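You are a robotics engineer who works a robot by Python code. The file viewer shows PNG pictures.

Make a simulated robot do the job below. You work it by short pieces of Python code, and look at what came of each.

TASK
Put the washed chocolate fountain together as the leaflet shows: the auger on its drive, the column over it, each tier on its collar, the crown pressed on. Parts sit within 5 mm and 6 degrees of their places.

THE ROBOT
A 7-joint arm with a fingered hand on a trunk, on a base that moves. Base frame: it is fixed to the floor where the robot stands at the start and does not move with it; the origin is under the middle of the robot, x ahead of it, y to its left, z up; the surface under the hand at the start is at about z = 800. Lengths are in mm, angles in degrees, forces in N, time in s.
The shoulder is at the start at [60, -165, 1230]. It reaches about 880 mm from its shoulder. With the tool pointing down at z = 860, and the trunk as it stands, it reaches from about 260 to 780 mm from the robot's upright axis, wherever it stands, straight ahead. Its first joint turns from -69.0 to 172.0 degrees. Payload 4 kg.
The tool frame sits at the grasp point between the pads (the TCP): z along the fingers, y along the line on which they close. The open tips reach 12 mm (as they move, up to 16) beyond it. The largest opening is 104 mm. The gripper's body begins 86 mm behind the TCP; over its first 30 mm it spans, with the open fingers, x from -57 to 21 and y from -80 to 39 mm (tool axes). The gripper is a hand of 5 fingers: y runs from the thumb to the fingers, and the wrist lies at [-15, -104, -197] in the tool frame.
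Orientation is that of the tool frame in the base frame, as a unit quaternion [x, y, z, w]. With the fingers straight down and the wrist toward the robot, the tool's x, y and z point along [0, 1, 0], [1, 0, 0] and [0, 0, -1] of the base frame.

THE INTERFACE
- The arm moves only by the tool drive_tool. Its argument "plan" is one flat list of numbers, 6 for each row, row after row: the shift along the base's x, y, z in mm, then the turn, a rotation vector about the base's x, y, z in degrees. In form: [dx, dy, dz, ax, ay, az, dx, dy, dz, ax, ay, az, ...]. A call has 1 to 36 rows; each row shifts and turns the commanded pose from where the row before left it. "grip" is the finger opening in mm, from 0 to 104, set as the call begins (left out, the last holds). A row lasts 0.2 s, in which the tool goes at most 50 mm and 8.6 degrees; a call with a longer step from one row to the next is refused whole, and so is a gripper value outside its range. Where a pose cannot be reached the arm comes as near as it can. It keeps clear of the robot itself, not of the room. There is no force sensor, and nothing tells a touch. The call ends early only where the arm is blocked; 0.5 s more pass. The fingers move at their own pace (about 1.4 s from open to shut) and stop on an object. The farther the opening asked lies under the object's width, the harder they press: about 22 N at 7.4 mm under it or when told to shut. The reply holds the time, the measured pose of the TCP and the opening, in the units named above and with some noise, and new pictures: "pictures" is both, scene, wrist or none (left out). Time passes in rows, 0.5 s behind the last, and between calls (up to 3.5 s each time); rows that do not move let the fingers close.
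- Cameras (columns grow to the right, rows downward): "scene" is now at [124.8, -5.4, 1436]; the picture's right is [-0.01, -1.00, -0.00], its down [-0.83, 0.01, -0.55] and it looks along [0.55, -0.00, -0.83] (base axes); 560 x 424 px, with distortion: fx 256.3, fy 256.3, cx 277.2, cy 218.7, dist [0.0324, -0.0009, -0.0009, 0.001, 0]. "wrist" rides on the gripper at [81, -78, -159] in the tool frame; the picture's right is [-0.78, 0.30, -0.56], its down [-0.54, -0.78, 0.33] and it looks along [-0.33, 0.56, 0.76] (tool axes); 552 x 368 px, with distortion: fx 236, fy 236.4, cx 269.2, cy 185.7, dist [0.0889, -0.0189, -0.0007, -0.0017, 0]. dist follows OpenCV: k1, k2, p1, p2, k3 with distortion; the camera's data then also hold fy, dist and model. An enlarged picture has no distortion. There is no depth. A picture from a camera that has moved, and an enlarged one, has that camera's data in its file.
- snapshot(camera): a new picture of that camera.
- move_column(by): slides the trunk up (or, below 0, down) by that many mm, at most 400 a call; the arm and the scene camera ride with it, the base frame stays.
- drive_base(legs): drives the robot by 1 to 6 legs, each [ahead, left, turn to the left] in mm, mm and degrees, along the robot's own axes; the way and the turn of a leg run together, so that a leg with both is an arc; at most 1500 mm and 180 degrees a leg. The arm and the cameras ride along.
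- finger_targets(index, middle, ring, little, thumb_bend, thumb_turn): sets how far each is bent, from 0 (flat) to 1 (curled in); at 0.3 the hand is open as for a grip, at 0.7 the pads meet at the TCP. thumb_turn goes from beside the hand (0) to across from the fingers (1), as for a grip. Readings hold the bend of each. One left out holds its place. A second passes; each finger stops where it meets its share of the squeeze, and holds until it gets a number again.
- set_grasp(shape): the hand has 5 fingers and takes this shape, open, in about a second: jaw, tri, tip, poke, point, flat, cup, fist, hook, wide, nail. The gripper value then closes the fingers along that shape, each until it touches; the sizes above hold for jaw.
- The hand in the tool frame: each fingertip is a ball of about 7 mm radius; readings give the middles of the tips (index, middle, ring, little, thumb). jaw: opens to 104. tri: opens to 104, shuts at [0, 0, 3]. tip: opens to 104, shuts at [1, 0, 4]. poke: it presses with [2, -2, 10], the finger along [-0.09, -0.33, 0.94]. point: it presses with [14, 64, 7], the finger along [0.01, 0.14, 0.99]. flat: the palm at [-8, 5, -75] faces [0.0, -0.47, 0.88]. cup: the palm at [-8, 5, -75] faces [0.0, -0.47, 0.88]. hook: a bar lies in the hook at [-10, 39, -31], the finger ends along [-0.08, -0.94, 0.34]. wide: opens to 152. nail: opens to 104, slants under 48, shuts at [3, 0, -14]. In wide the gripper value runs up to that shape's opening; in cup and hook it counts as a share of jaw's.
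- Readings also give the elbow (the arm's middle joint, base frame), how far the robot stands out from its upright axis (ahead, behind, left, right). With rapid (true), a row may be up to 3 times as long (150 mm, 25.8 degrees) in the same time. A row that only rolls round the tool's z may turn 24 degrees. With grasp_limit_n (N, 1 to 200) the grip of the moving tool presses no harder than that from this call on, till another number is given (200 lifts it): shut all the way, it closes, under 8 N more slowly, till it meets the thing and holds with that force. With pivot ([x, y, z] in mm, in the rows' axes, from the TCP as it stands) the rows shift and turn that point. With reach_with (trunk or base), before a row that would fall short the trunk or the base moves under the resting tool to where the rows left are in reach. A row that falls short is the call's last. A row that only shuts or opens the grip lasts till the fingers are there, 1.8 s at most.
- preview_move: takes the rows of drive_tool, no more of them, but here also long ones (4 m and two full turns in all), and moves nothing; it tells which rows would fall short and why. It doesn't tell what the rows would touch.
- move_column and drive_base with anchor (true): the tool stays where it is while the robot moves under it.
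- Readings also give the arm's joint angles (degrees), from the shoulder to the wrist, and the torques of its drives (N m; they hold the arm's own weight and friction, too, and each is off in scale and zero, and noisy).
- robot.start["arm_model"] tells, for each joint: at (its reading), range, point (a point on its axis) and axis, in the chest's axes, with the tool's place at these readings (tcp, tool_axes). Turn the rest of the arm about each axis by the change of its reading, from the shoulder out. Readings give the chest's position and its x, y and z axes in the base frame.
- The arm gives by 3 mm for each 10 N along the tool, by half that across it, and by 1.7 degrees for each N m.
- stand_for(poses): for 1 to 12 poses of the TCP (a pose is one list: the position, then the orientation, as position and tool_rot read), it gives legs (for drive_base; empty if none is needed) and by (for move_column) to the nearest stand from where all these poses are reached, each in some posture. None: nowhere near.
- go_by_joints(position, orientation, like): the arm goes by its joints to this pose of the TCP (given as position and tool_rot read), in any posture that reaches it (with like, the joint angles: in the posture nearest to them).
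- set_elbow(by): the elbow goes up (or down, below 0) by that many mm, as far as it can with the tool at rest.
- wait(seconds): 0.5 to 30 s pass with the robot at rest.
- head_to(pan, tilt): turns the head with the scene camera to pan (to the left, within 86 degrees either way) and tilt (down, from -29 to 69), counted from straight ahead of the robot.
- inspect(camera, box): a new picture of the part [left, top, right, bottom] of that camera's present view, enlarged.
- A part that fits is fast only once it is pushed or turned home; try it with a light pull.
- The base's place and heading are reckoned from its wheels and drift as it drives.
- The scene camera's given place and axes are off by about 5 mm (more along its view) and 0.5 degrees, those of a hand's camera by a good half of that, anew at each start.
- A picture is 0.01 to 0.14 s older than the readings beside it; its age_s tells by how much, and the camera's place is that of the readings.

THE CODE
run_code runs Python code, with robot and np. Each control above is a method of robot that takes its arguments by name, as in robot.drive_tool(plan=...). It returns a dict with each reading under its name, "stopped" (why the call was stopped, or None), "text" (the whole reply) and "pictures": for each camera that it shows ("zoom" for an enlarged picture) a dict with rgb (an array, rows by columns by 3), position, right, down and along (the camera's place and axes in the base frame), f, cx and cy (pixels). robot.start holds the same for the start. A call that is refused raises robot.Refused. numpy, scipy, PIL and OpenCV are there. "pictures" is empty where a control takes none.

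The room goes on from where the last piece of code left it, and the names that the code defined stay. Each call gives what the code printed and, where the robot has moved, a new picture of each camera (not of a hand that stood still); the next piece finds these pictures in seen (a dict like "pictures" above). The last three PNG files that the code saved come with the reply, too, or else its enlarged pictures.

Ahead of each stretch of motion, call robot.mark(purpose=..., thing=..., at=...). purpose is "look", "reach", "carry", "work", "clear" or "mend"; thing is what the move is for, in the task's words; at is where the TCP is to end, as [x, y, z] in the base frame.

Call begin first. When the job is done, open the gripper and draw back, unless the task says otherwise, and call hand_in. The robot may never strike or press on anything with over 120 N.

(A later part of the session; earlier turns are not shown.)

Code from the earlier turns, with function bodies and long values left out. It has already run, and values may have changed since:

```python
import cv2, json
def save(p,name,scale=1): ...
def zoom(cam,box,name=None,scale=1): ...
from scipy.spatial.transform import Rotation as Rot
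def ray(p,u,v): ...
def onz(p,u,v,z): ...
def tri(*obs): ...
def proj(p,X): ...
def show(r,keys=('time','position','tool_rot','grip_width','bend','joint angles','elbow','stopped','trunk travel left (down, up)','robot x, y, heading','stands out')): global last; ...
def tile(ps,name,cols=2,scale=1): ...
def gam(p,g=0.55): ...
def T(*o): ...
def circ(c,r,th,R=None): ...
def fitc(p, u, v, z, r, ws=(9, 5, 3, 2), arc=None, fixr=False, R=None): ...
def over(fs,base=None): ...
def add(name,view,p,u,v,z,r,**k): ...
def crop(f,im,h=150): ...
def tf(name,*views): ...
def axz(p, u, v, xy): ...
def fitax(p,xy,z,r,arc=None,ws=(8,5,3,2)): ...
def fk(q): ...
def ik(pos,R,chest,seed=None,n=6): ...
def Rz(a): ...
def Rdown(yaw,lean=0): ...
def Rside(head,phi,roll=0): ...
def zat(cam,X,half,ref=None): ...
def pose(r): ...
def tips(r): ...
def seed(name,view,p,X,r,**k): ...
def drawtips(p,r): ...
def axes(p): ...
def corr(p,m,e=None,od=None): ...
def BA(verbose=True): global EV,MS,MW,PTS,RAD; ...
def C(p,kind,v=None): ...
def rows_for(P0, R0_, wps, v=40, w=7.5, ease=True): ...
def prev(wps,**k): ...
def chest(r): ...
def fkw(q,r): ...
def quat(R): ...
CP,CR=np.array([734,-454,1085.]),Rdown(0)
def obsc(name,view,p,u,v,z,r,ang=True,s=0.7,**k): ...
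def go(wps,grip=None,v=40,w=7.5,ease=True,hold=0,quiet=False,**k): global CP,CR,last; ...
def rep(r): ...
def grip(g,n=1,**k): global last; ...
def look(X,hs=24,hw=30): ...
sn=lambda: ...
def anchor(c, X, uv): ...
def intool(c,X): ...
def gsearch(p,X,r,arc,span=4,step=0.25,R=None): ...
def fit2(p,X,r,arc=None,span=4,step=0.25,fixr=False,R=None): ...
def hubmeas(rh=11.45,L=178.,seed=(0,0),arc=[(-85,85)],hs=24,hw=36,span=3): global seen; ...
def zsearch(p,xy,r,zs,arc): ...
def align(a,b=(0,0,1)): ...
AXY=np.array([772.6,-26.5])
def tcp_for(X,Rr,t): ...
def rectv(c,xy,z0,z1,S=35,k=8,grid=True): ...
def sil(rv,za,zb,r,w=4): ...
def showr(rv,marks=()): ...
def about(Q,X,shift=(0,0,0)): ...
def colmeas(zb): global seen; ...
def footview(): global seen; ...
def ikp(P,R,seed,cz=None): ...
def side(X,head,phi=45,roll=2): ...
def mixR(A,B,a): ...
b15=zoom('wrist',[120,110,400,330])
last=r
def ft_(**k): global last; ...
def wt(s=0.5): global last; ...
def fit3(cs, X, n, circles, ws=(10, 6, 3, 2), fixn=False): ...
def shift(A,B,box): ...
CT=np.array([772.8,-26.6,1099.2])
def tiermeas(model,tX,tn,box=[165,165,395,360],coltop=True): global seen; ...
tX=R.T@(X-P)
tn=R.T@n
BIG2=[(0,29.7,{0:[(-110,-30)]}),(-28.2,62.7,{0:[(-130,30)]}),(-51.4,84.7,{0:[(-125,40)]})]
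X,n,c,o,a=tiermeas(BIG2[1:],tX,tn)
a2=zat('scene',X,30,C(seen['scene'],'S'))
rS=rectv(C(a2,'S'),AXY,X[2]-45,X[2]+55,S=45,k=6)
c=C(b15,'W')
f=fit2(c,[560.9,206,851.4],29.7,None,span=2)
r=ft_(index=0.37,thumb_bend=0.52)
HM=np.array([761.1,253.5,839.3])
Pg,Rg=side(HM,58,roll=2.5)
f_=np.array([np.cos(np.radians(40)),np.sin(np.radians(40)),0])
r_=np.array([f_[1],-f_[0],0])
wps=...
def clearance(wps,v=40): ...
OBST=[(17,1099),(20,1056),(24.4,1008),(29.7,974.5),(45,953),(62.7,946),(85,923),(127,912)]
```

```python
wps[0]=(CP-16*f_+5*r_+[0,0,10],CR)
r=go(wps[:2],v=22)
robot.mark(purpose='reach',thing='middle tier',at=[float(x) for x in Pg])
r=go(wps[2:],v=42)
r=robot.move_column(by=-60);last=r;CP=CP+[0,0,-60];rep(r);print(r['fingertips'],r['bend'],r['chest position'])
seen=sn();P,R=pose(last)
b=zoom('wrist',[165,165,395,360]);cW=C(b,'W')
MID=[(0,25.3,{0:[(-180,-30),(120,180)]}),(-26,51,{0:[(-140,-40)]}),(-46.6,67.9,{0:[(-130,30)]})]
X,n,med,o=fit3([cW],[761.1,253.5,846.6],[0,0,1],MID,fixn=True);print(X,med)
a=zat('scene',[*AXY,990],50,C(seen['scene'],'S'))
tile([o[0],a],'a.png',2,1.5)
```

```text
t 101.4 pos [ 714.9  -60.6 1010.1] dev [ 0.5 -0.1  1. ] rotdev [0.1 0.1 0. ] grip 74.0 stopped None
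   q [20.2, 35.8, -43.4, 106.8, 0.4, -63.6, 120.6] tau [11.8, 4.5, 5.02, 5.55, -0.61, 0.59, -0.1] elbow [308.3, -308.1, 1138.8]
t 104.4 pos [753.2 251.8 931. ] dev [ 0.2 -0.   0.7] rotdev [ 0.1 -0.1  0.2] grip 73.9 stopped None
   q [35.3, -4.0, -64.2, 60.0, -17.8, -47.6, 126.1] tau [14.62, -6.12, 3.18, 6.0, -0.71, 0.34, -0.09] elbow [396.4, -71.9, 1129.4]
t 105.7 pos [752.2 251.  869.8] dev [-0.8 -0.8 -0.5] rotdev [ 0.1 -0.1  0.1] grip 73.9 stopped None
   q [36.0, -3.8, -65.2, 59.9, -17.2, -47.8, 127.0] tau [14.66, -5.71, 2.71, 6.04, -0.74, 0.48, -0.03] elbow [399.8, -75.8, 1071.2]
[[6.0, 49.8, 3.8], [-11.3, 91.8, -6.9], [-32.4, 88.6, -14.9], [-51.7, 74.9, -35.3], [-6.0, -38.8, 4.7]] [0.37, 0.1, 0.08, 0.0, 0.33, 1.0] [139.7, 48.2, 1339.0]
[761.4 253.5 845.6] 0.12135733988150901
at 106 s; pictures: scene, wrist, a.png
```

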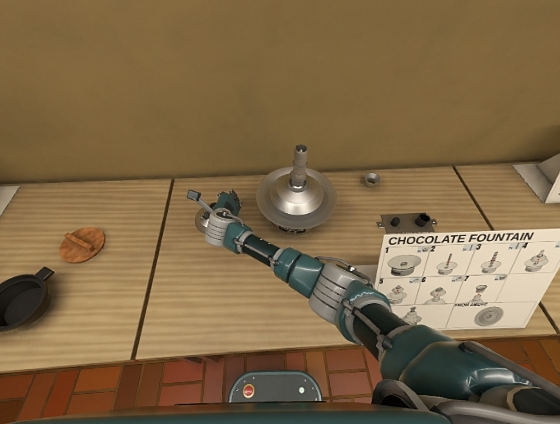

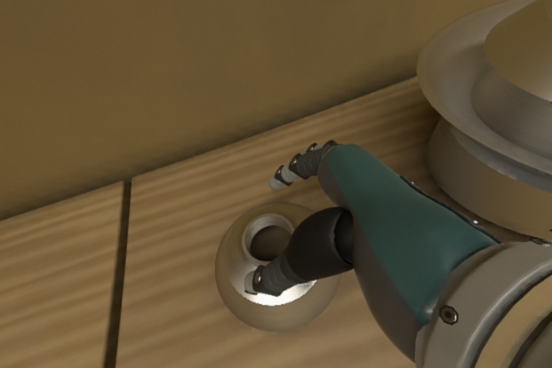

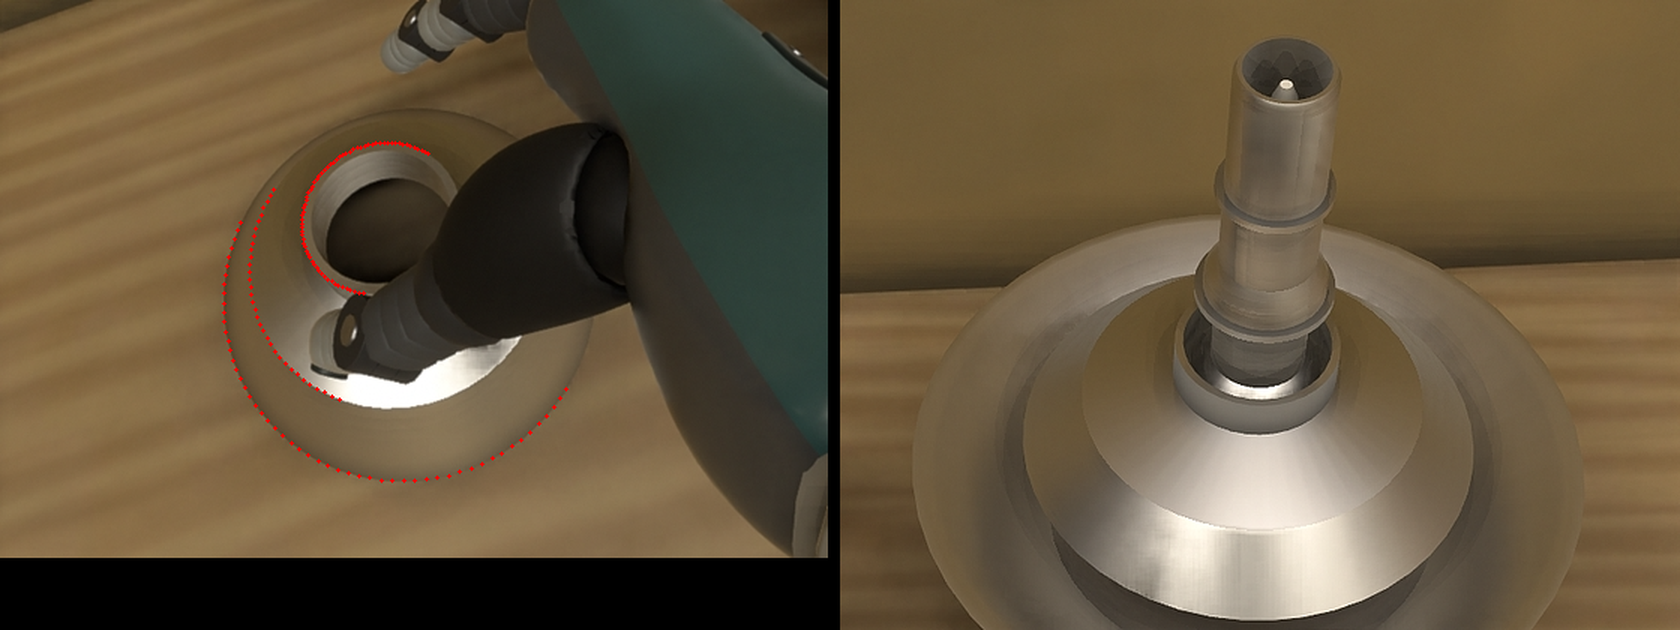

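```python
G=np.array([1.5,5.5,5.2])
HM=np.array([761.3,253.5,838.2])
Pg,Rg=side(HM,58,roll=6)
r=go([(Pg+[0.3,0.5,0],Rg)],v=10)
r=ft_(index=0.45,thumb_bend=0.6)
def hubcheck(model,X0):
    global seen
    seen=sn();P,R=pose(last);b=zoom('wrist',[185,160,385,330]);cW=C(b,'W')
    X,n,med,o=fit3([cW],X0,[0,0,1],model,fixn=True);print('hub top',X,'med %.2f'%med,'in tool',R.T@(X-P))
    T=tips(last)[[0,4]];d=T-X;u=(T[0]-T[1])[:2];u/=np.linalg.norm(u)
    print('tips z',T[:,2],'radial',np.linalg.norm(d[:,:2],axis=1),'pinch line ahead of centre',round(float(d[0,:2]@[-u[1],u[0]]),1))
    im=o[0];tile([im],'a.png',1,1.7);return X
X=hubcheck(MID,[761.3,253.5,846.3])
```

```text
t 107.8 pos [753.5 251.6 843.4] dev [-1.2 -1.1  2. ] rotdev [-0.2 -0.1  0.2] grip 73.9 stopped None
   q [40.6, -4.0, -74.4, 52.8, -10.9, -43.8, 135.2] tau [16.18, -4.72, 3.61, 5.52, -0.54, 0.27, -0.09] elbow [420.1, -73.9, 1085.7]
108.7 [6.4, 39.9, 4.3] [-6.7, -41.8, 5.1] [0.44, 0.1, 0.08, 0.0, 0.33, 1.0] 68.0
hub top [761.7 253.2 845.1] med 0.22 in tool [6.2 5.7 2.3]
tips z [840.3 838.8] radial [33.9 48.9] pinch line ahead of centre -2.1
at 109 s; pictures: scene, wrist, a.png
```

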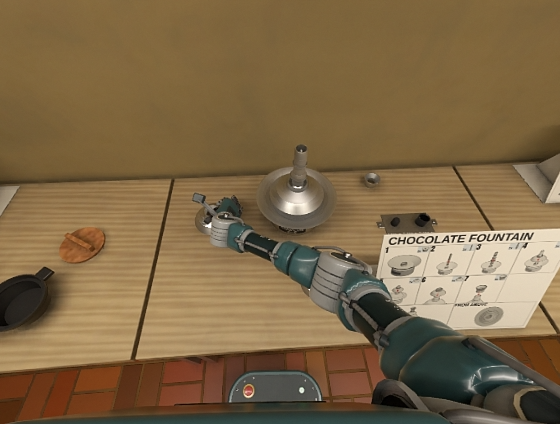

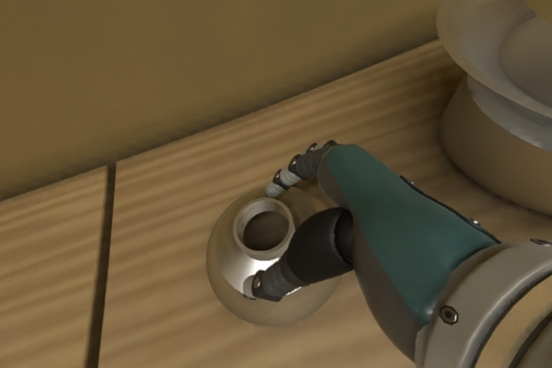

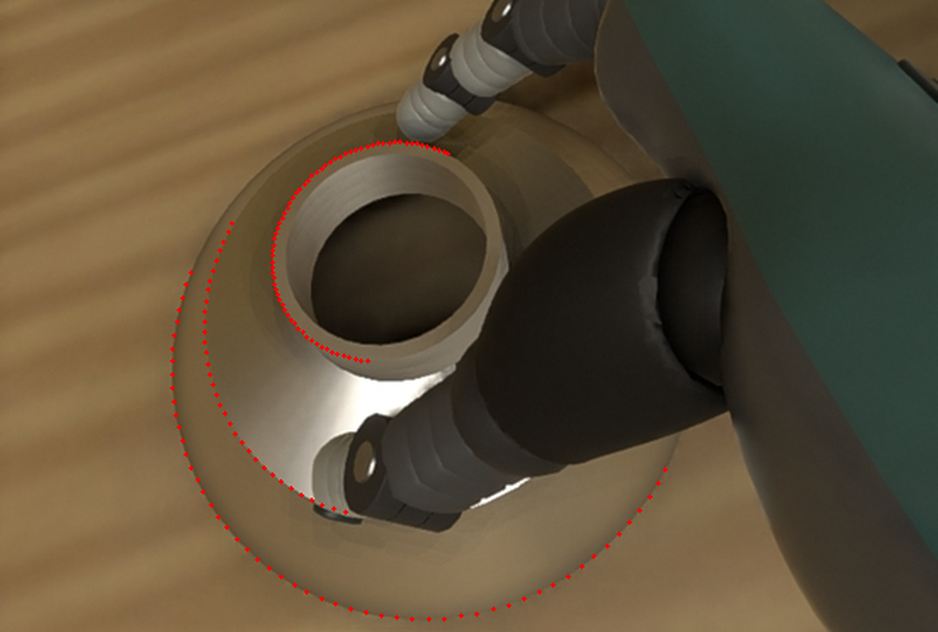

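```python
fh=np.array([np.cos(np.radians(58)),np.sin(np.radians(58)),0])
Q=Rot.from_rotvec(np.radians(2.2)*fh).as_matrix()
r=go([about(Q,[761.5,253.3,839],2.0*fh+[0,0,-0.3])],v=3,w=3)
r=ft_(thumb_bend=0.68)
X=hubcheck(MID,[761.3,253.5,846.3])
```

```text
t 109.4 pos [756.2 253.7 842.4] dev [ 0.4 -0.7  1.1] rotdev [0.1 0.3 0.2] grip 68.1 stopped None
   q [42.1, -3.7, -75.7, 52.4, -6.2, -42.8, 135.2] tau [16.39, -4.45, 3.86, 5.43, -0.56, 0.21, -0.12] elbow [427.0, -76.0, 1094.0]
110.5 [6.4, 39.9, 4.3] [-4.4, -28.6, 5.9] [0.45, 0.1, 0.08, 0.0, 0.32, 1.0] 54.0
hub top [764.3 252.3 846. ] med 0.20 in tool [ 5.5  7.4 -1. ]
tips z [838.2 839.6] radial [32.  37.4] pinch line ahead of centre 1.4
at 111 s; pictures: scene, wrist, a.png
```

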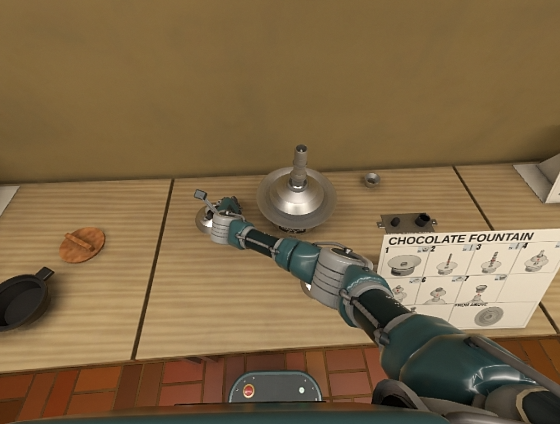

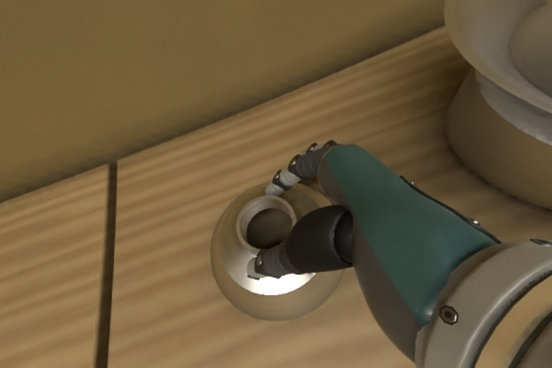

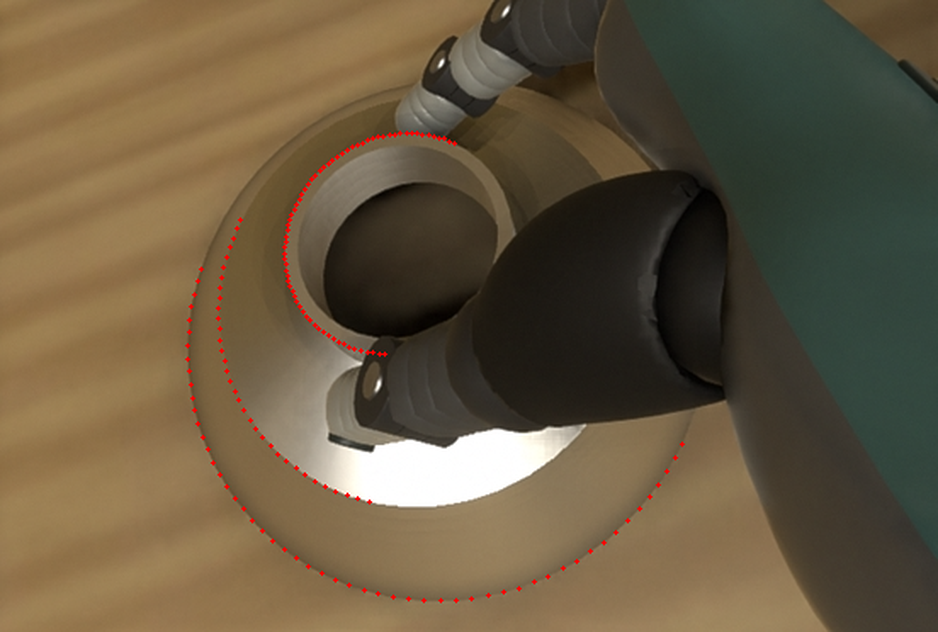

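```python
r=ft_(index=0.53,thumb_bend=0.8)
X=hubcheck(MID,X)
```

```text
111.9 [6.6, 39.7, 3.8] [-2.1, -17.2, 6.3] [0.45, 0.1, 0.08, 0.0, 0.84, 1.0] 43.0
hub top [768.5 249.  840.1] med 0.33 in tool [ 1.4 13.5  2.5]
tips z [839.  839.4] radial [26.7 31.2] pinch line ahead of centre 2.6
at 112 s; pictures: scene, wrist, a.png
```

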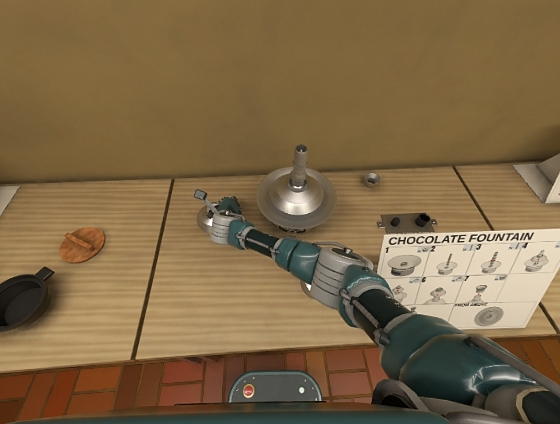

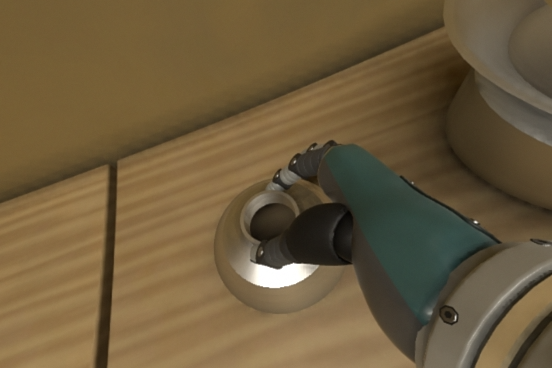

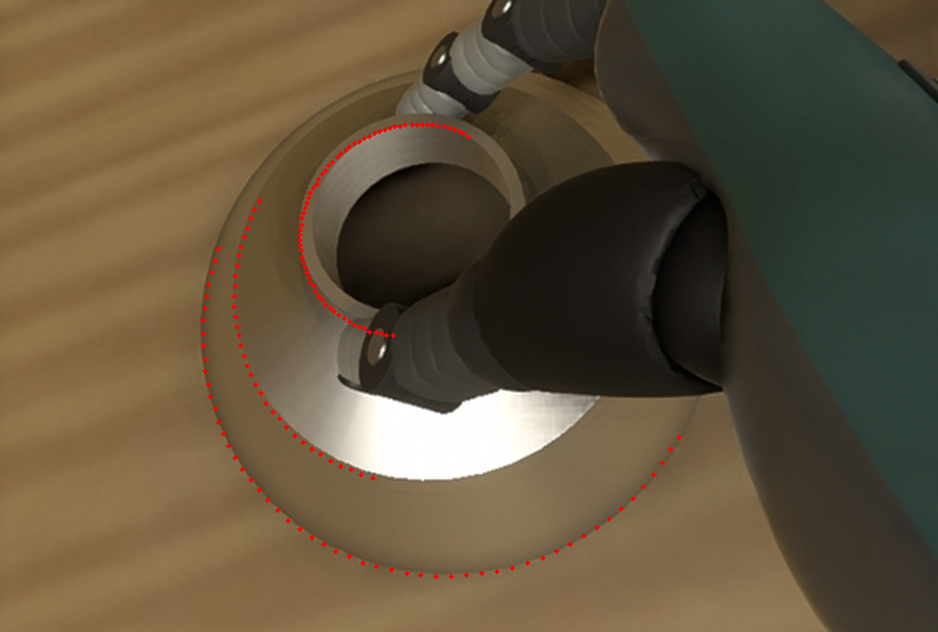

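```python
P,R=pose(last);seen=sn();b=zoom('wrist',[165,165,395,360]);c=C(b,'W')
f=fit2(c,[767,250,800],67.9,[(-130,30)],span=4,step=.5);print(f['c'],f['r'],f['med'])
MID=[(0,25.3,{0:[(-180,-40),(120,180)]}),(-26,51,{0:[(-140,20)]}),(-46.6,67.9,{0:[(-130,30)]})]
X,n,med,o=fit3([c],f['c']+[0,0,46.6],[0,0,1],MID,ws=(3,2,2));print(X,np.degrees(n[:2]),med)
tX=R.T@(X-P);tn=R.T@n
robot.mark(purpose='carry',thing='middle tier',at=[764,-19,1020])
r=go([(CP+[0,0,12],CR),(CP+[-10,0,70],CR)],v=16);print(r['fingertips'])
X,n,c,o,a=tiermeas(MID,tX,tn)
P,R=pose(last)
for k in (0,4):
    d=tips(last)[k]-X;print('tip: height',round(d@n,1),'radial',round(np.linalg.norm(d-n*(d@n)),1))
tile([o],'a.png',1,1.7)
```

```text
[767.7 247.5 800. ] 67.44785646736543 0.12117409837678428
[768.5 247.7 845.1] [0.3 0.1] 0.16700838084082364
t 113.7 pos [744.8 255.1 913.8] dev [-1.   0.7  2.5] rotdev [0.2 0.2 0.1] grip 42.6 stopped None
   q [46.6, 2.1, -78.0, 69.7, 1.0, -55.4, 133.4] tau [16.87, -4.1, 5.18, 5.24, -0.93, 0.56, -0.07] elbow [446.8, -111.5, 1108.6]
[[6.0, 40.6, 3.5], [-11.3, 91.8, -6.9], [-32.4, 88.6, -14.9], [-51.7, 74.9, -35.3], [-2.1, -17.2, 6.3]]
hub top [758.9 248.5 908.1] in tool [-1.1 16.1  3.7] tilt [ 0.9 -2.7] med 0.29
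tip: height 2.3 radial 25.4
tip: height 1.0 radial 33.4
at 114 s; pictures: scene, wrist, a.png
```

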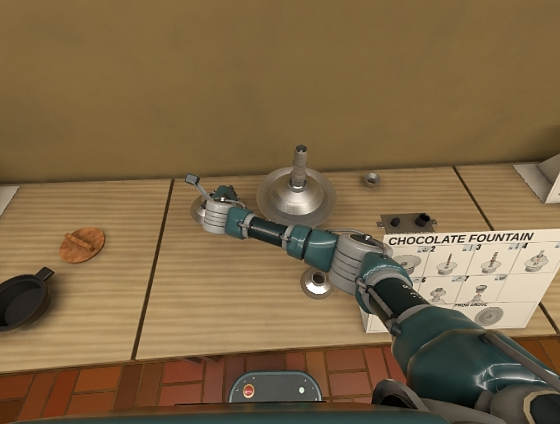

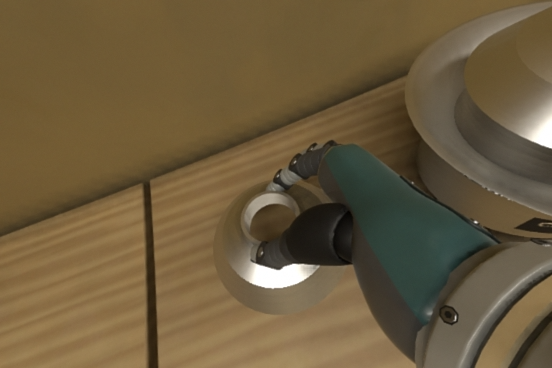

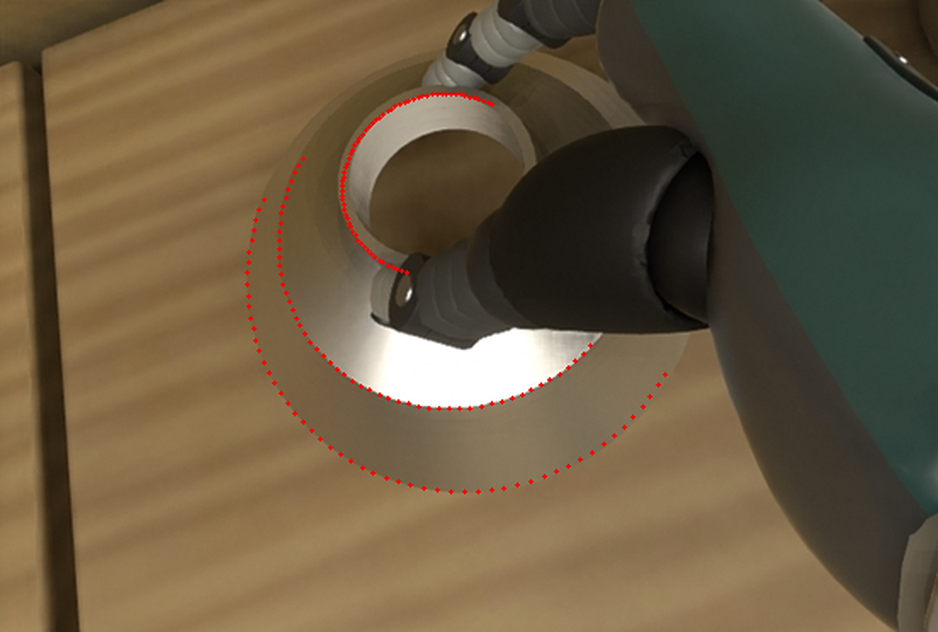

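```python
cT=C(b,'W')
f=fit2(cT,[767.7,247.5,800],67.6,[(-130,30)],span=2);xy=f['c'][:2];print(f['c'],f['r'])
for nm,z,rr,arc in [('knee',820,50.6,[(-140,20)]),('top',846.6,25.3,[(-180,-60),(130,180)]),('innerb',826,22.3,[(-180,-110),(120,180)])]:
    g=fit2(cT,[*xy,z],rr,arc,span=1.5);z2,off=axz(cT,*g['uv'],xy);print(nm,z2,off,round(g['ang']*np.linalg.norm(np.r_[xy,z2]-cT['position']),2),round(g['med'],2))
```

```text
[767.7 247.5 800. ] 67.4829029287987
knee 820.0 0.1 50.44 0.06
top 846.8 0.1 24.97 0.13
innerb 825.8 0.0 22.28 0.04
at 114 s; pictures: none, as the robot has not moved
```

```python
MID=[(0,24.97,{0:[(-180,-40),(130,180)]}),(-21,22.28,{0:[(-180,-100),(120,180)]}),(-26.8,50.44,{0:[(-140,20)]}),(-46.8,67.5,{0:[(-130,30)]})]
X,n,med,o=fit3([c],P+R@tX+[0,0,1],R@tn,MID,ws=(3,2,2));print(X,R.T@(X-P),np.degrees(n[:2]),med)
for k in (0,4):
    d=tips(last)[k]-X;print('tip: height',round(d@n,1),'radial',round(np.linalg.norm(d-n*(d@n)),1))
tile([o[0]],'a.png',1,1.7)
tX=R.T@(X-P);tn=R.T@n
Rl=align(CR@tn)@CR;Rf=Rz(-8)@Rl
wps=[(tcp_for([745,235,1020],Rl,tX),Rl),(tcp_for([742,170,1130],Rl,tX),Rl),(tcp_for([755,80,1166],Rf,tX),Rf),(tcp_for([*CT[:2],1162],Rf,tX),Rf),(tcp_for([*CT[:2],1126],Rf,tX),Rf)]
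prev(wps+[(tcp_for([*CT[:2],1020],Rf,tX),Rf)]);print(clearance(wps[:4]))
ch=chest(last)[0]
print(ikp(wps[-1][0],Rf,last['joint angles']),ikp(tcp_for([*CT[:2],1020],Rf,tX),Rf,last['joint angles']))
```

```text
[757.2 248.1 916.3] [ 3.6 13.7 -2.8] [ 0.6 -1.1] 0.06212666541818536
tip: height -6.3 radial 27.0
tip: height -6.5 radial 32.1
17 every row is in reach
fingertips at the last pose, as now bent (base frame): [[796.0, -39.0, 1014.0], [823.0, -87.0, 1004.0], [806.0, -100.0, 995.0], [777.0, -113.0, 997.0], [750.0, -5.0, 1015.0]]
(np.float64(31.9), 2, array([ 750.,   53., 1162.]))
('0', [44, 36, -43, 111, 25, -77, 107], [405.0, -301.0, 1145.0]) ('0', [27, 28, -36, 103, 13, -65, 100], [353.0, -264.0, 1077.0])
at 114 s; pictures: scene, wrist, a.png
```

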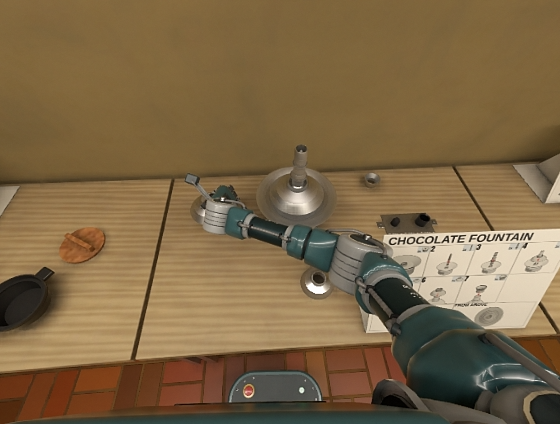

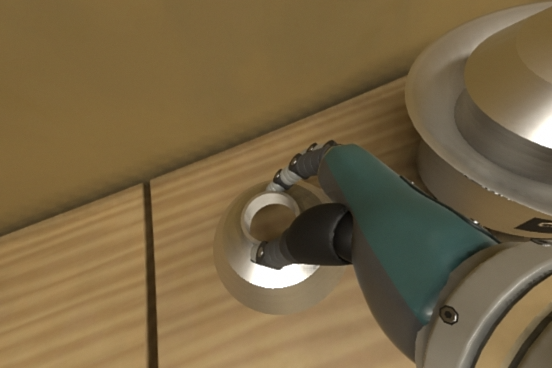

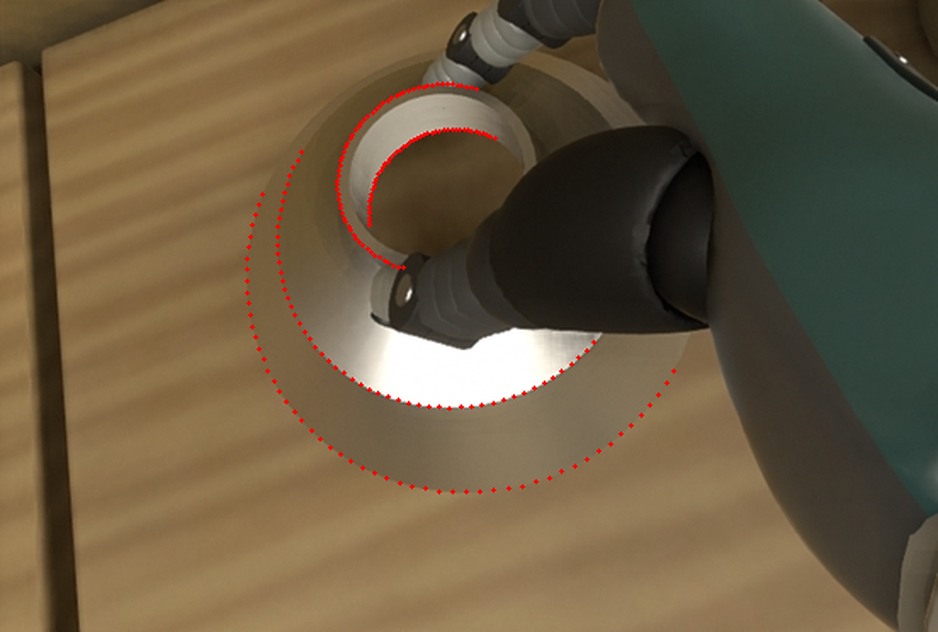

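```python
r=go(wps,v=36);print(r['fingertips'])
def tiermeas(model,tX,tn,box=[165,165,395,360],ws=(4,3,2)):
    global seen
    seen=sn();P,R=pose(last);b=zoom('wrist',box);c=C(b,'W')
    X,n,med,o=fit3([c],P+R@tX,R@tn,model,ws=ws);print('hub top',X,'in tool',R.T@(X-P),'tilt',np.degrees(n[:2]),'med %.2f'%med)
    a=zat('scene',X-[0,0,45],60,C(seen['scene'],'S'))
    return X,n,c,o[0],a
X,n,c,o,a=tiermeas(MID,tX,tn)
f=fit2(c,CT,14.15,[(-180,-60),(110,180)],span=4,step=.5,fixr=True);print('col top',f['c'],f['r'],f['med'])
tile([over([f],o),a],'a.png',2,1.5)
```

```text
t 117.3 pos [ 760.3  -18.7 1124.7] dev [-1.2 -0.8  1.5] rotdev [0.  0.1 0.2] grip 42.5 stopped None
   q [54.6, 41.7, -57.5, 111.2, 28.6, -73.4, 117.6] tau [16.58, 3.25, 7.42, 3.42, -0.9, 0.71, 0.04] elbow [420.2, -330.8, 1192.4]
[[6.0, 40.6, 3.5], [-11.3, 91.8, -6.9], [-32.4, 88.6, -14.9], [-51.7, 74.9, -35.3], [-2.1, -17.2, 6.3]]
hub top [ 769.8  -25.7 1129.8] in tool [ 5.2 11.  -4.2] tilt [-0.4 -0.7] med 0.12
col top [ 772.3  -26.4 1099.2] 14.149677060661398 0.09931220047963532
at 117 s; pictures: scene, wrist, a.png
```

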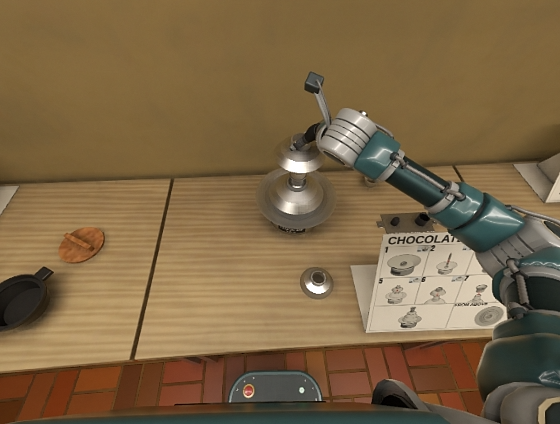

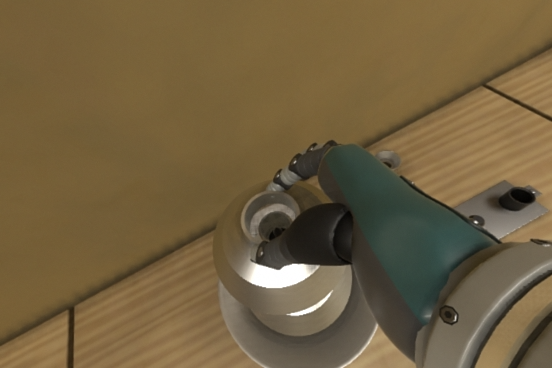

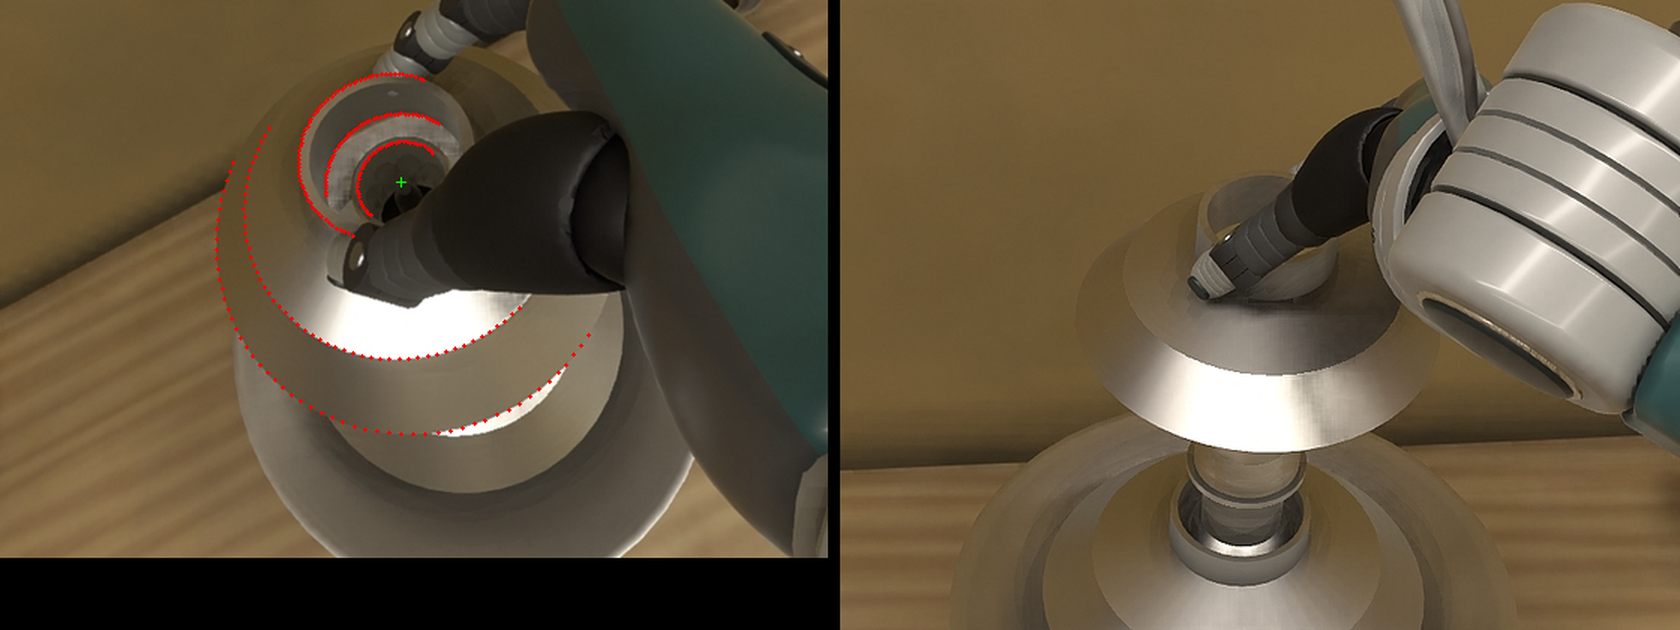

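```python
P,R=pose(last);Xn=P+R@tX
Q=Rz(-9)@align(n)
r=go([about(align(n),Xn,[1.0,-0.4,-14]),about(Q,Xn,[1.0,-0.4,-47])],v=10,w=3);print(r['fingertips'])
MID2=[(0,24.97,{0:[(-130,-40)]}),(-26.8,50.44,{0:[(-140,20)]}),(-46.8,67.5,{0:[(-130,30)]})]
X,n,c,o,a=tiermeas(MID2,tX,tn,box=[195,150,365,330])
f=fit2(c,CT,14.15,None,span=4,step=.5);print('col top',f['c'],f['r'],f['med'])
a2=zat('scene',X,30,C(seen['scene'],'S'));rS=rectv(C(a2,'S'),AXY,X[2]-55,X[2]+35,S=60,k=6)
tile([cv2.resize(over([f],o),None,fx=1.6,fy=1.6),showr(rS,(16.9,25,50.4))],'a.png',2,1)
```

```text
t 119.5 pos [ 765.  -19. 1077.] dev [ 0.9 -2.1  0.8] rotdev [-0.1  0.2 -0.1] grip 42.7 stopped None
   q [50.7, 37.2, -60.5, 108.3, 17.8, -78.1, 126.8] tau [16.75, 3.37, 7.19, 4.13, -0.95, 0.57, -0.07] elbow [419.9, -306.8, 1165.8]
[[6.0, 40.6, 3.5], [-11.3, 91.8, -6.9], [-32.4, 88.6, -14.9], [-51.7, 74.9, -35.3], [-2.1, -17.2, 6.3]]
hub top [ 773.4  -28.5 1081.2] in tool [ 4.1 12.1 -4. ] tilt [-0.1 -0.1] med 0.09
col top [ 772.7  -28.2 1099.2] 14.109253732661946 0.13210864934240352
at 120 s; pictures: scene, wrist, a.png
```

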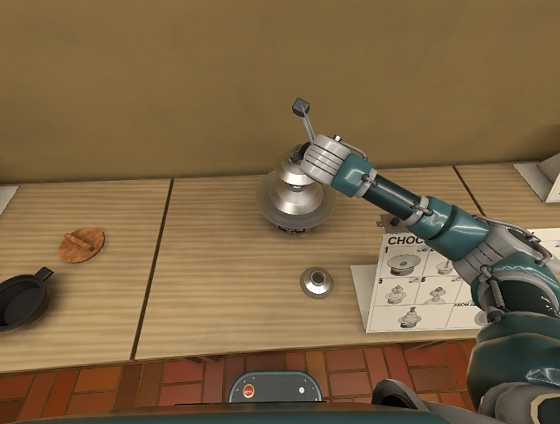

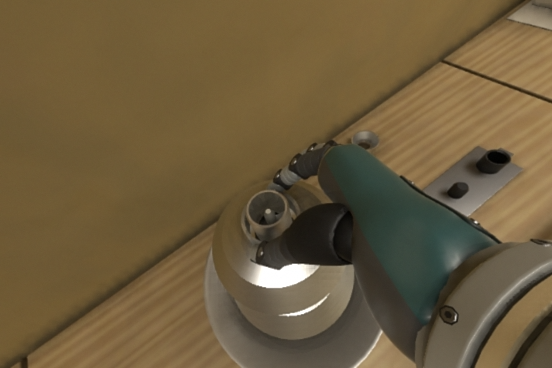

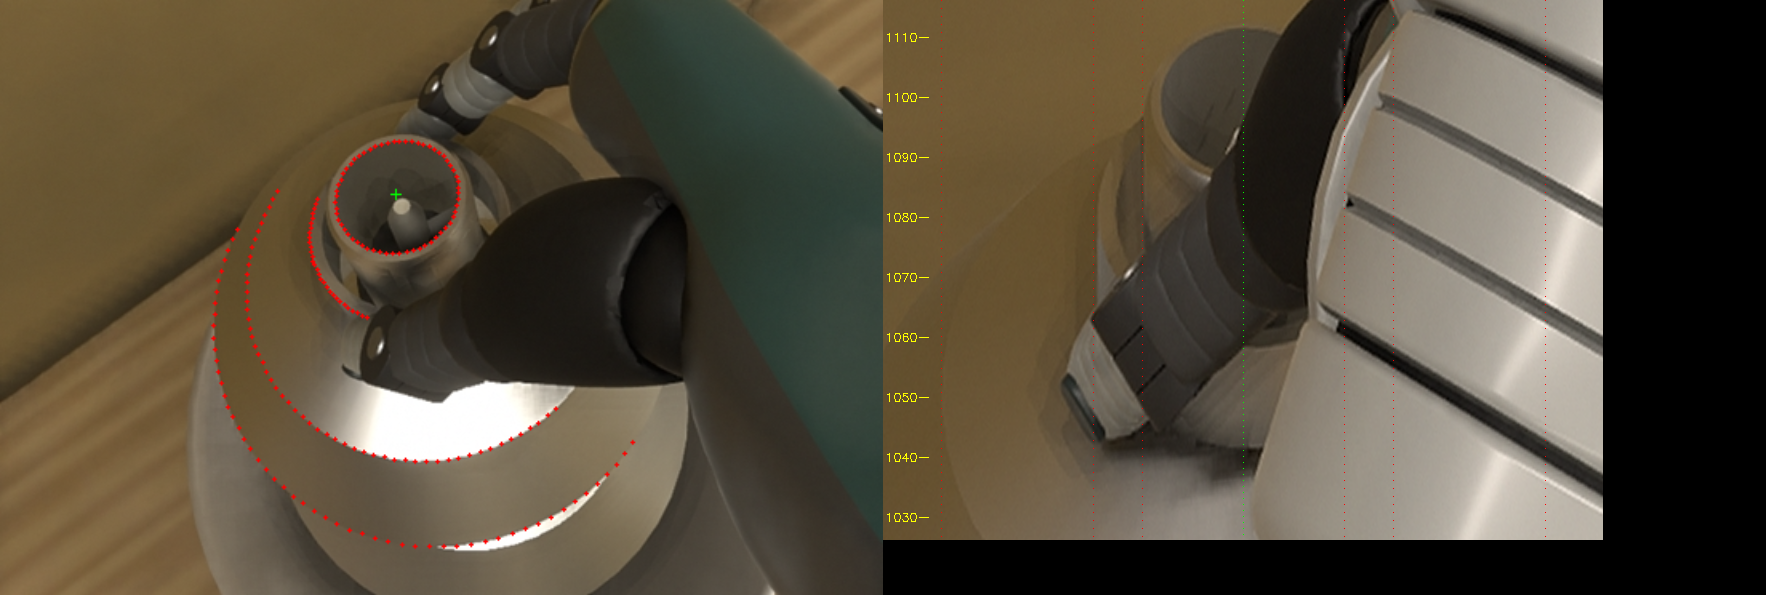

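```python
r=go([(CP+[-0.5,0.4,-3],CR),(CP+[-0.5,0.4,-17],CR)],v=4)
P,R=pose(r)
if P[2]-CP[2]<2.5:
    r=go([(CP+[0,0.4,-30],CR)],v=7)
X,n,c,o,a=tiermeas(MID2,tX,tn,box=[195,110,385,330])
f=fit2(c,CT,14.15,None,span=4,step=.5);print('col top',f['c'],f['r'],f['med'])
a2=zat('scene',X,30,C(seen['scene'],'S'));rS=rectv(C(a2,'S'),AXY,X[2]-55,X[2]+35,S=60,k=6)
tile([cv2.resize(over([f],o),None,fx=1.6,fy=1.6),showr(rS,(16.9,25,50.4))],'a.png',2,1)
```

```text
t 121.3 pos [ 763.3  -16.8 1060.5] dev [-0.3 -0.3  1.3] rotdev [-0.2  0.2  0.1] grip 42.7 stopped None
   q [48.9, 37.0, -61.0, 107.3, 16.0, -76.4, 127.4] tau [16.24, 3.07, 7.19, 4.33, -0.96, 0.59, -0.05] elbow [415.8, -308.9, 1162.7]
t 122.9 pos [ 762.5  -17.1 1030.5] dev [-1.1 -1.   1.3] rotdev [-0.3  0.1  0. ] grip 42.7 stopped None
   q [46.6, 36.5, -62.6, 104.8, 12.8, -73.0, 129.1] tau [15.98, 2.16, 6.86, 4.47, -1.01, 0.58, -0.07] elbow [410.6, -303.4, 1149.4]
hub top [ 773.3  -26.6 1033.6] in tool [ 4.7 13.8 -2.2] tilt [-0.1 -0.2] med 0.11
col top [ 772.8  -27.4 1099.2] 13.995406443964203 0.09104446471144939
at 123 s; pictures: scene, wrist, a.png
```

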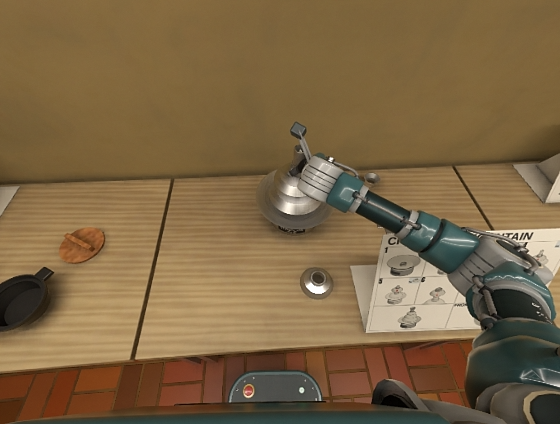

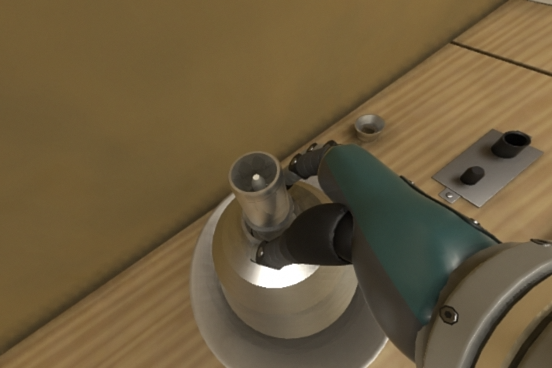

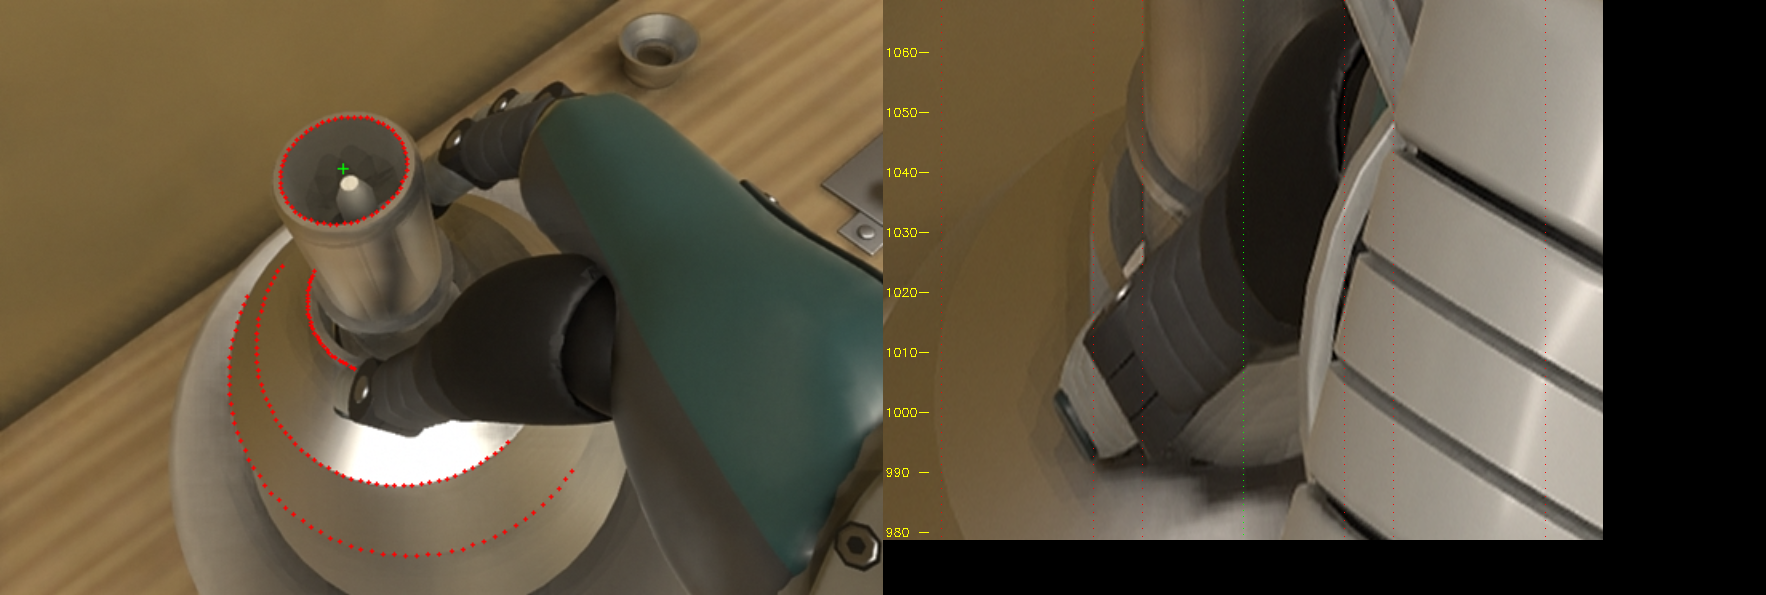

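```python
r=go([(CP+[0,-0.8,-3],CR),(CP+[0,-0.8,-13],CR)],v=3)
X,n,c,o,a=tiermeas(MID2,tX,tn,box=[195,110,385,330])
f=fit2(c,CT,14.1,None,span=4,step=.5);print('col top',f['c'],f['r'],f['med'])
tile([cv2.resize(over([f],o),None,fx=1.6,fy=1.6)],'a.png',1,1)
```

```text
t 124.6 pos [ 762.9  -16.1 1019.5] dev [-0.7  0.8  3.3] rotdev [-0.1 -0.3 -0. ] grip 42.5 stopped None
   q [45.4, 36.3, -62.8, 103.9, 11.3, -71.5, 129.5] tau [12.42, 2.7, 4.89, 2.89, -0.27, 0.12, -0.16] elbow [406.1, -302.0, 1144.4]
hub top [ 772.7  -26.  1025.4] in tool [ 5.9 13.1 -4.7] tilt [-0.1  0.2] med 0.14
col top [ 773.4  -26.8 1099.2] 14.078539795001484 0.10455908160011271
at 125 s; pictures: scene, wrist, a.png
```

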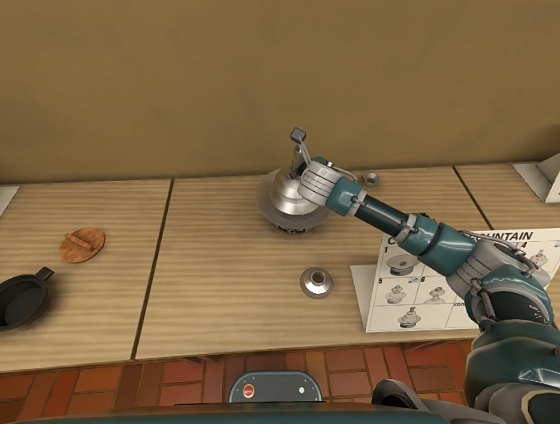

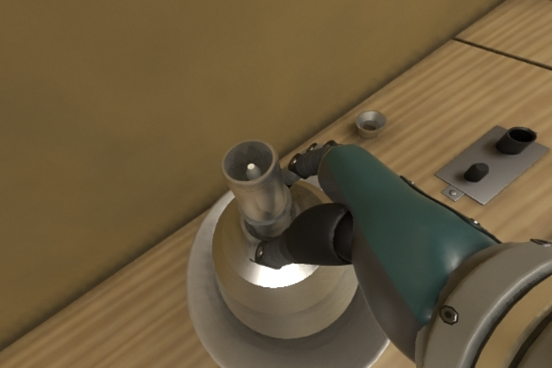

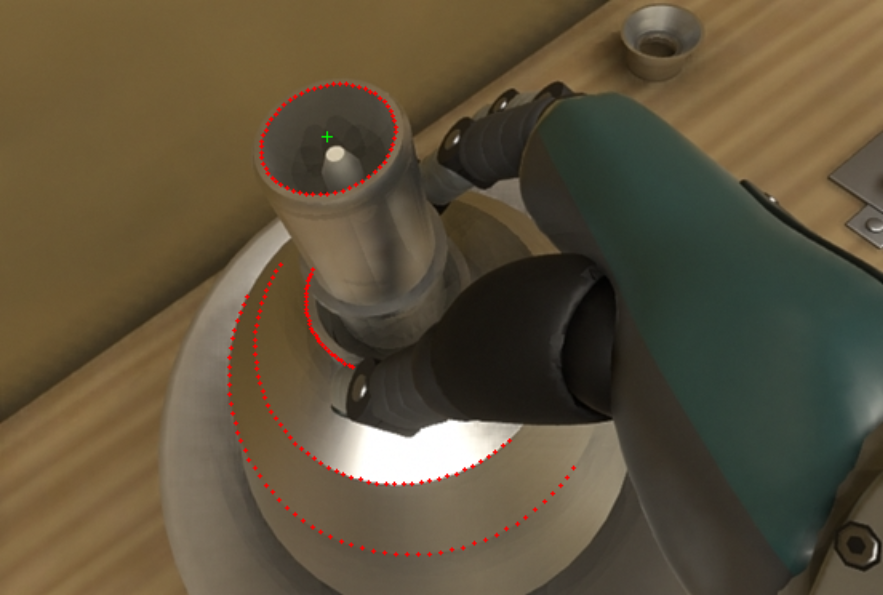

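```python
robot.mark(purpose='clear',thing='middle tier',at=[715,-52,1058])
r=go([(CP+[0,0,2.2],CR)],v=4)
r=ft_(index=0.38,thumb_bend=0.6)
OBST=[(17,1099),(20,1056),(25,1024),(38,1003),(50.4,997),(67.5,977),(62.7,946),(85,923),(127,912)]
G=np.array([2.5,10,5.2])
HS=np.array([525.3,-81.7,834.0])
Pg,Rg=side(HS,35,roll=8)
f_=np.array([np.cos(np.radians(41)),np.sin(np.radians(41)),0]);r_=np.array([f_[1],-f_[0],0])
wps=[(CP-14*f_+5*r_+[0,0,9],CR),(CP-60*f_+3*r_+[0,0,34],CR),(np.array([625,-35,1020.]),mixR(CR,Rg,.4)),(Pg+[12,10,85],Rg),(Pg+[0,0,30],Rg)]
prev(wps+[(Pg,Rg)]);print(clearance(wps));print(ikp(Pg,Rg,[-10,20,-40,110,-30,-40,130]))
```

```text
t 125.0 pos [ 763.1  -16.  1019.5] dev [-0.5  0.9  1.1] rotdev [-0.2 -0.  -0. ] grip 42.3 stopped None
   q [45.5, 36.3, -62.8, 103.9, 11.5, -71.7, 129.4] tau [14.61, 2.49, 5.83, 3.79, -0.41, 0.03, -0.12] elbow [406.1, -302.0, 1144.4]
125.9 [6.1, 49.4, 4.6] [-3.1, -39.4, 5.4] [0.37, 0.1, 0.08, 0.0, 0.33, 1.0] 73.6
13 every row is in reach
fingertips at the last pose, as now bent (base frame): [[550.0, -114.0, 833.0], [557.0, -159.0, 823.0], [538.0, -167.0, 814.0], [506.0, -172.0, 816.0], [494.0, -44.0, 838.0]]
(np.float64(5.3), 0, array([ 760.,  -23., 1022.]))
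('0', [-28, 22, -21, 115, -31, -44, 122], [66.0, -237.0, 1052.0])
at 126 s; pictures: scene, wrist
```

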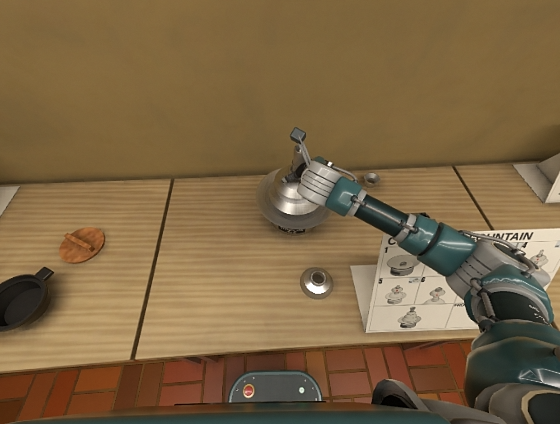

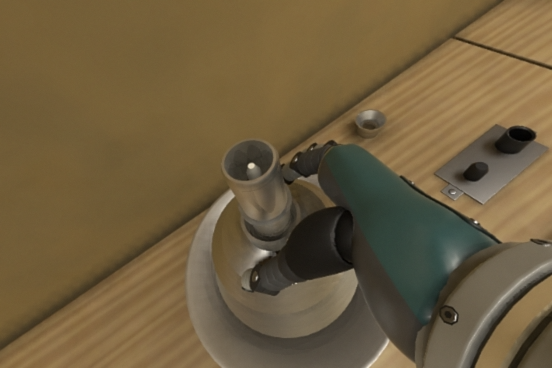

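```python
G=np.array([2.3,7,5.2]);Pg,Rg=side(HS,35,roll=8)
r=go(wps[:2],v=22)
robot.mark(purpose='reach',thing='small tier',at=[float(x) for x in Pg])
r=go([wps[2],(Pg+[12,10,85],Rg),(Pg+[0,0,26],Rg)],v=36);print(r['fingertips'])
seen=sn();P,R=pose(last)
b=zoom('wrist',[185,160,385,330]);cT=C(b,'W')
f=fit2(cT,[525.3,-81.7,800],50,[(-150,-30),(0,30)],span=4,step=.5);xy=f['c'][:2];print(f['c'],f['r'],f['med']);fs=[f]
for nm,z,rr,arc in [('knee',817.5,38.3,[(-150,-50)]),('top',841.5,20.8,[(-180,-60),(130,180)]),('innerb',820.5,18,[(-180,-110),(120,180)])]:
    g=fit2(cT,[*xy,z],rr,arc,span=1.5);z2,off=axz(cT,*g['uv'],xy);print(nm,z2,off,round(g['ang']*np.linalg.norm(np.r_[xy,z2]-cT['position']),2),round(g['med'],2));fs.append(g)
a=zat('scene',[*AXY,1000],50,C(seen['scene'],'S'))
tile([over(fs),a],'a.png',2,1.5)
```

```text
t 127.4 pos [ 720.4  -60.  1053. ] dev [ 0.1 -1.5  0.6] rotdev [-0.2  0.1  0. ] grip 76.2 stopped None
   q [43.8, 46.6, -60.1, 116.6, 15.6, -74.8, 130.0] tau [13.88, 3.96, 6.28, 3.96, -0.7, 0.39, -0.11] elbow [375.3, -353.0, 1167.6]
t 130.1 pos [516.5 -81.1 863.3] dev [-0.6 -1.8  0.3] rotdev [ 0.   0.2 -0. ] grip 76.2 stopped None
   q [7.0, 51.6, -69.9, 120.2, -29.1, -69.7, 160.9] tau [5.87, 7.33, 3.16, 5.83, -0.74, -0.19, -0.14] elbow [230.9, -370.1, 1117.1]
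[[5.4, 49.2, 5.2], [-11.3, 91.8, -6.9], [-32.4, 88.6, -14.9], [-51.7, 74.9, -35.3], [-4.0, -41.6, 4.9]]
[525.2 -83.  800. ] 49.93157876778347 0.1910343073637482
knee 818.2 0.9 36.91 0.18
top 842.4 0.1 20.7 0.08
innerb 821.0 0.2 18.04 0.12
at 130 s; pictures: scene, wrist, a.png
```

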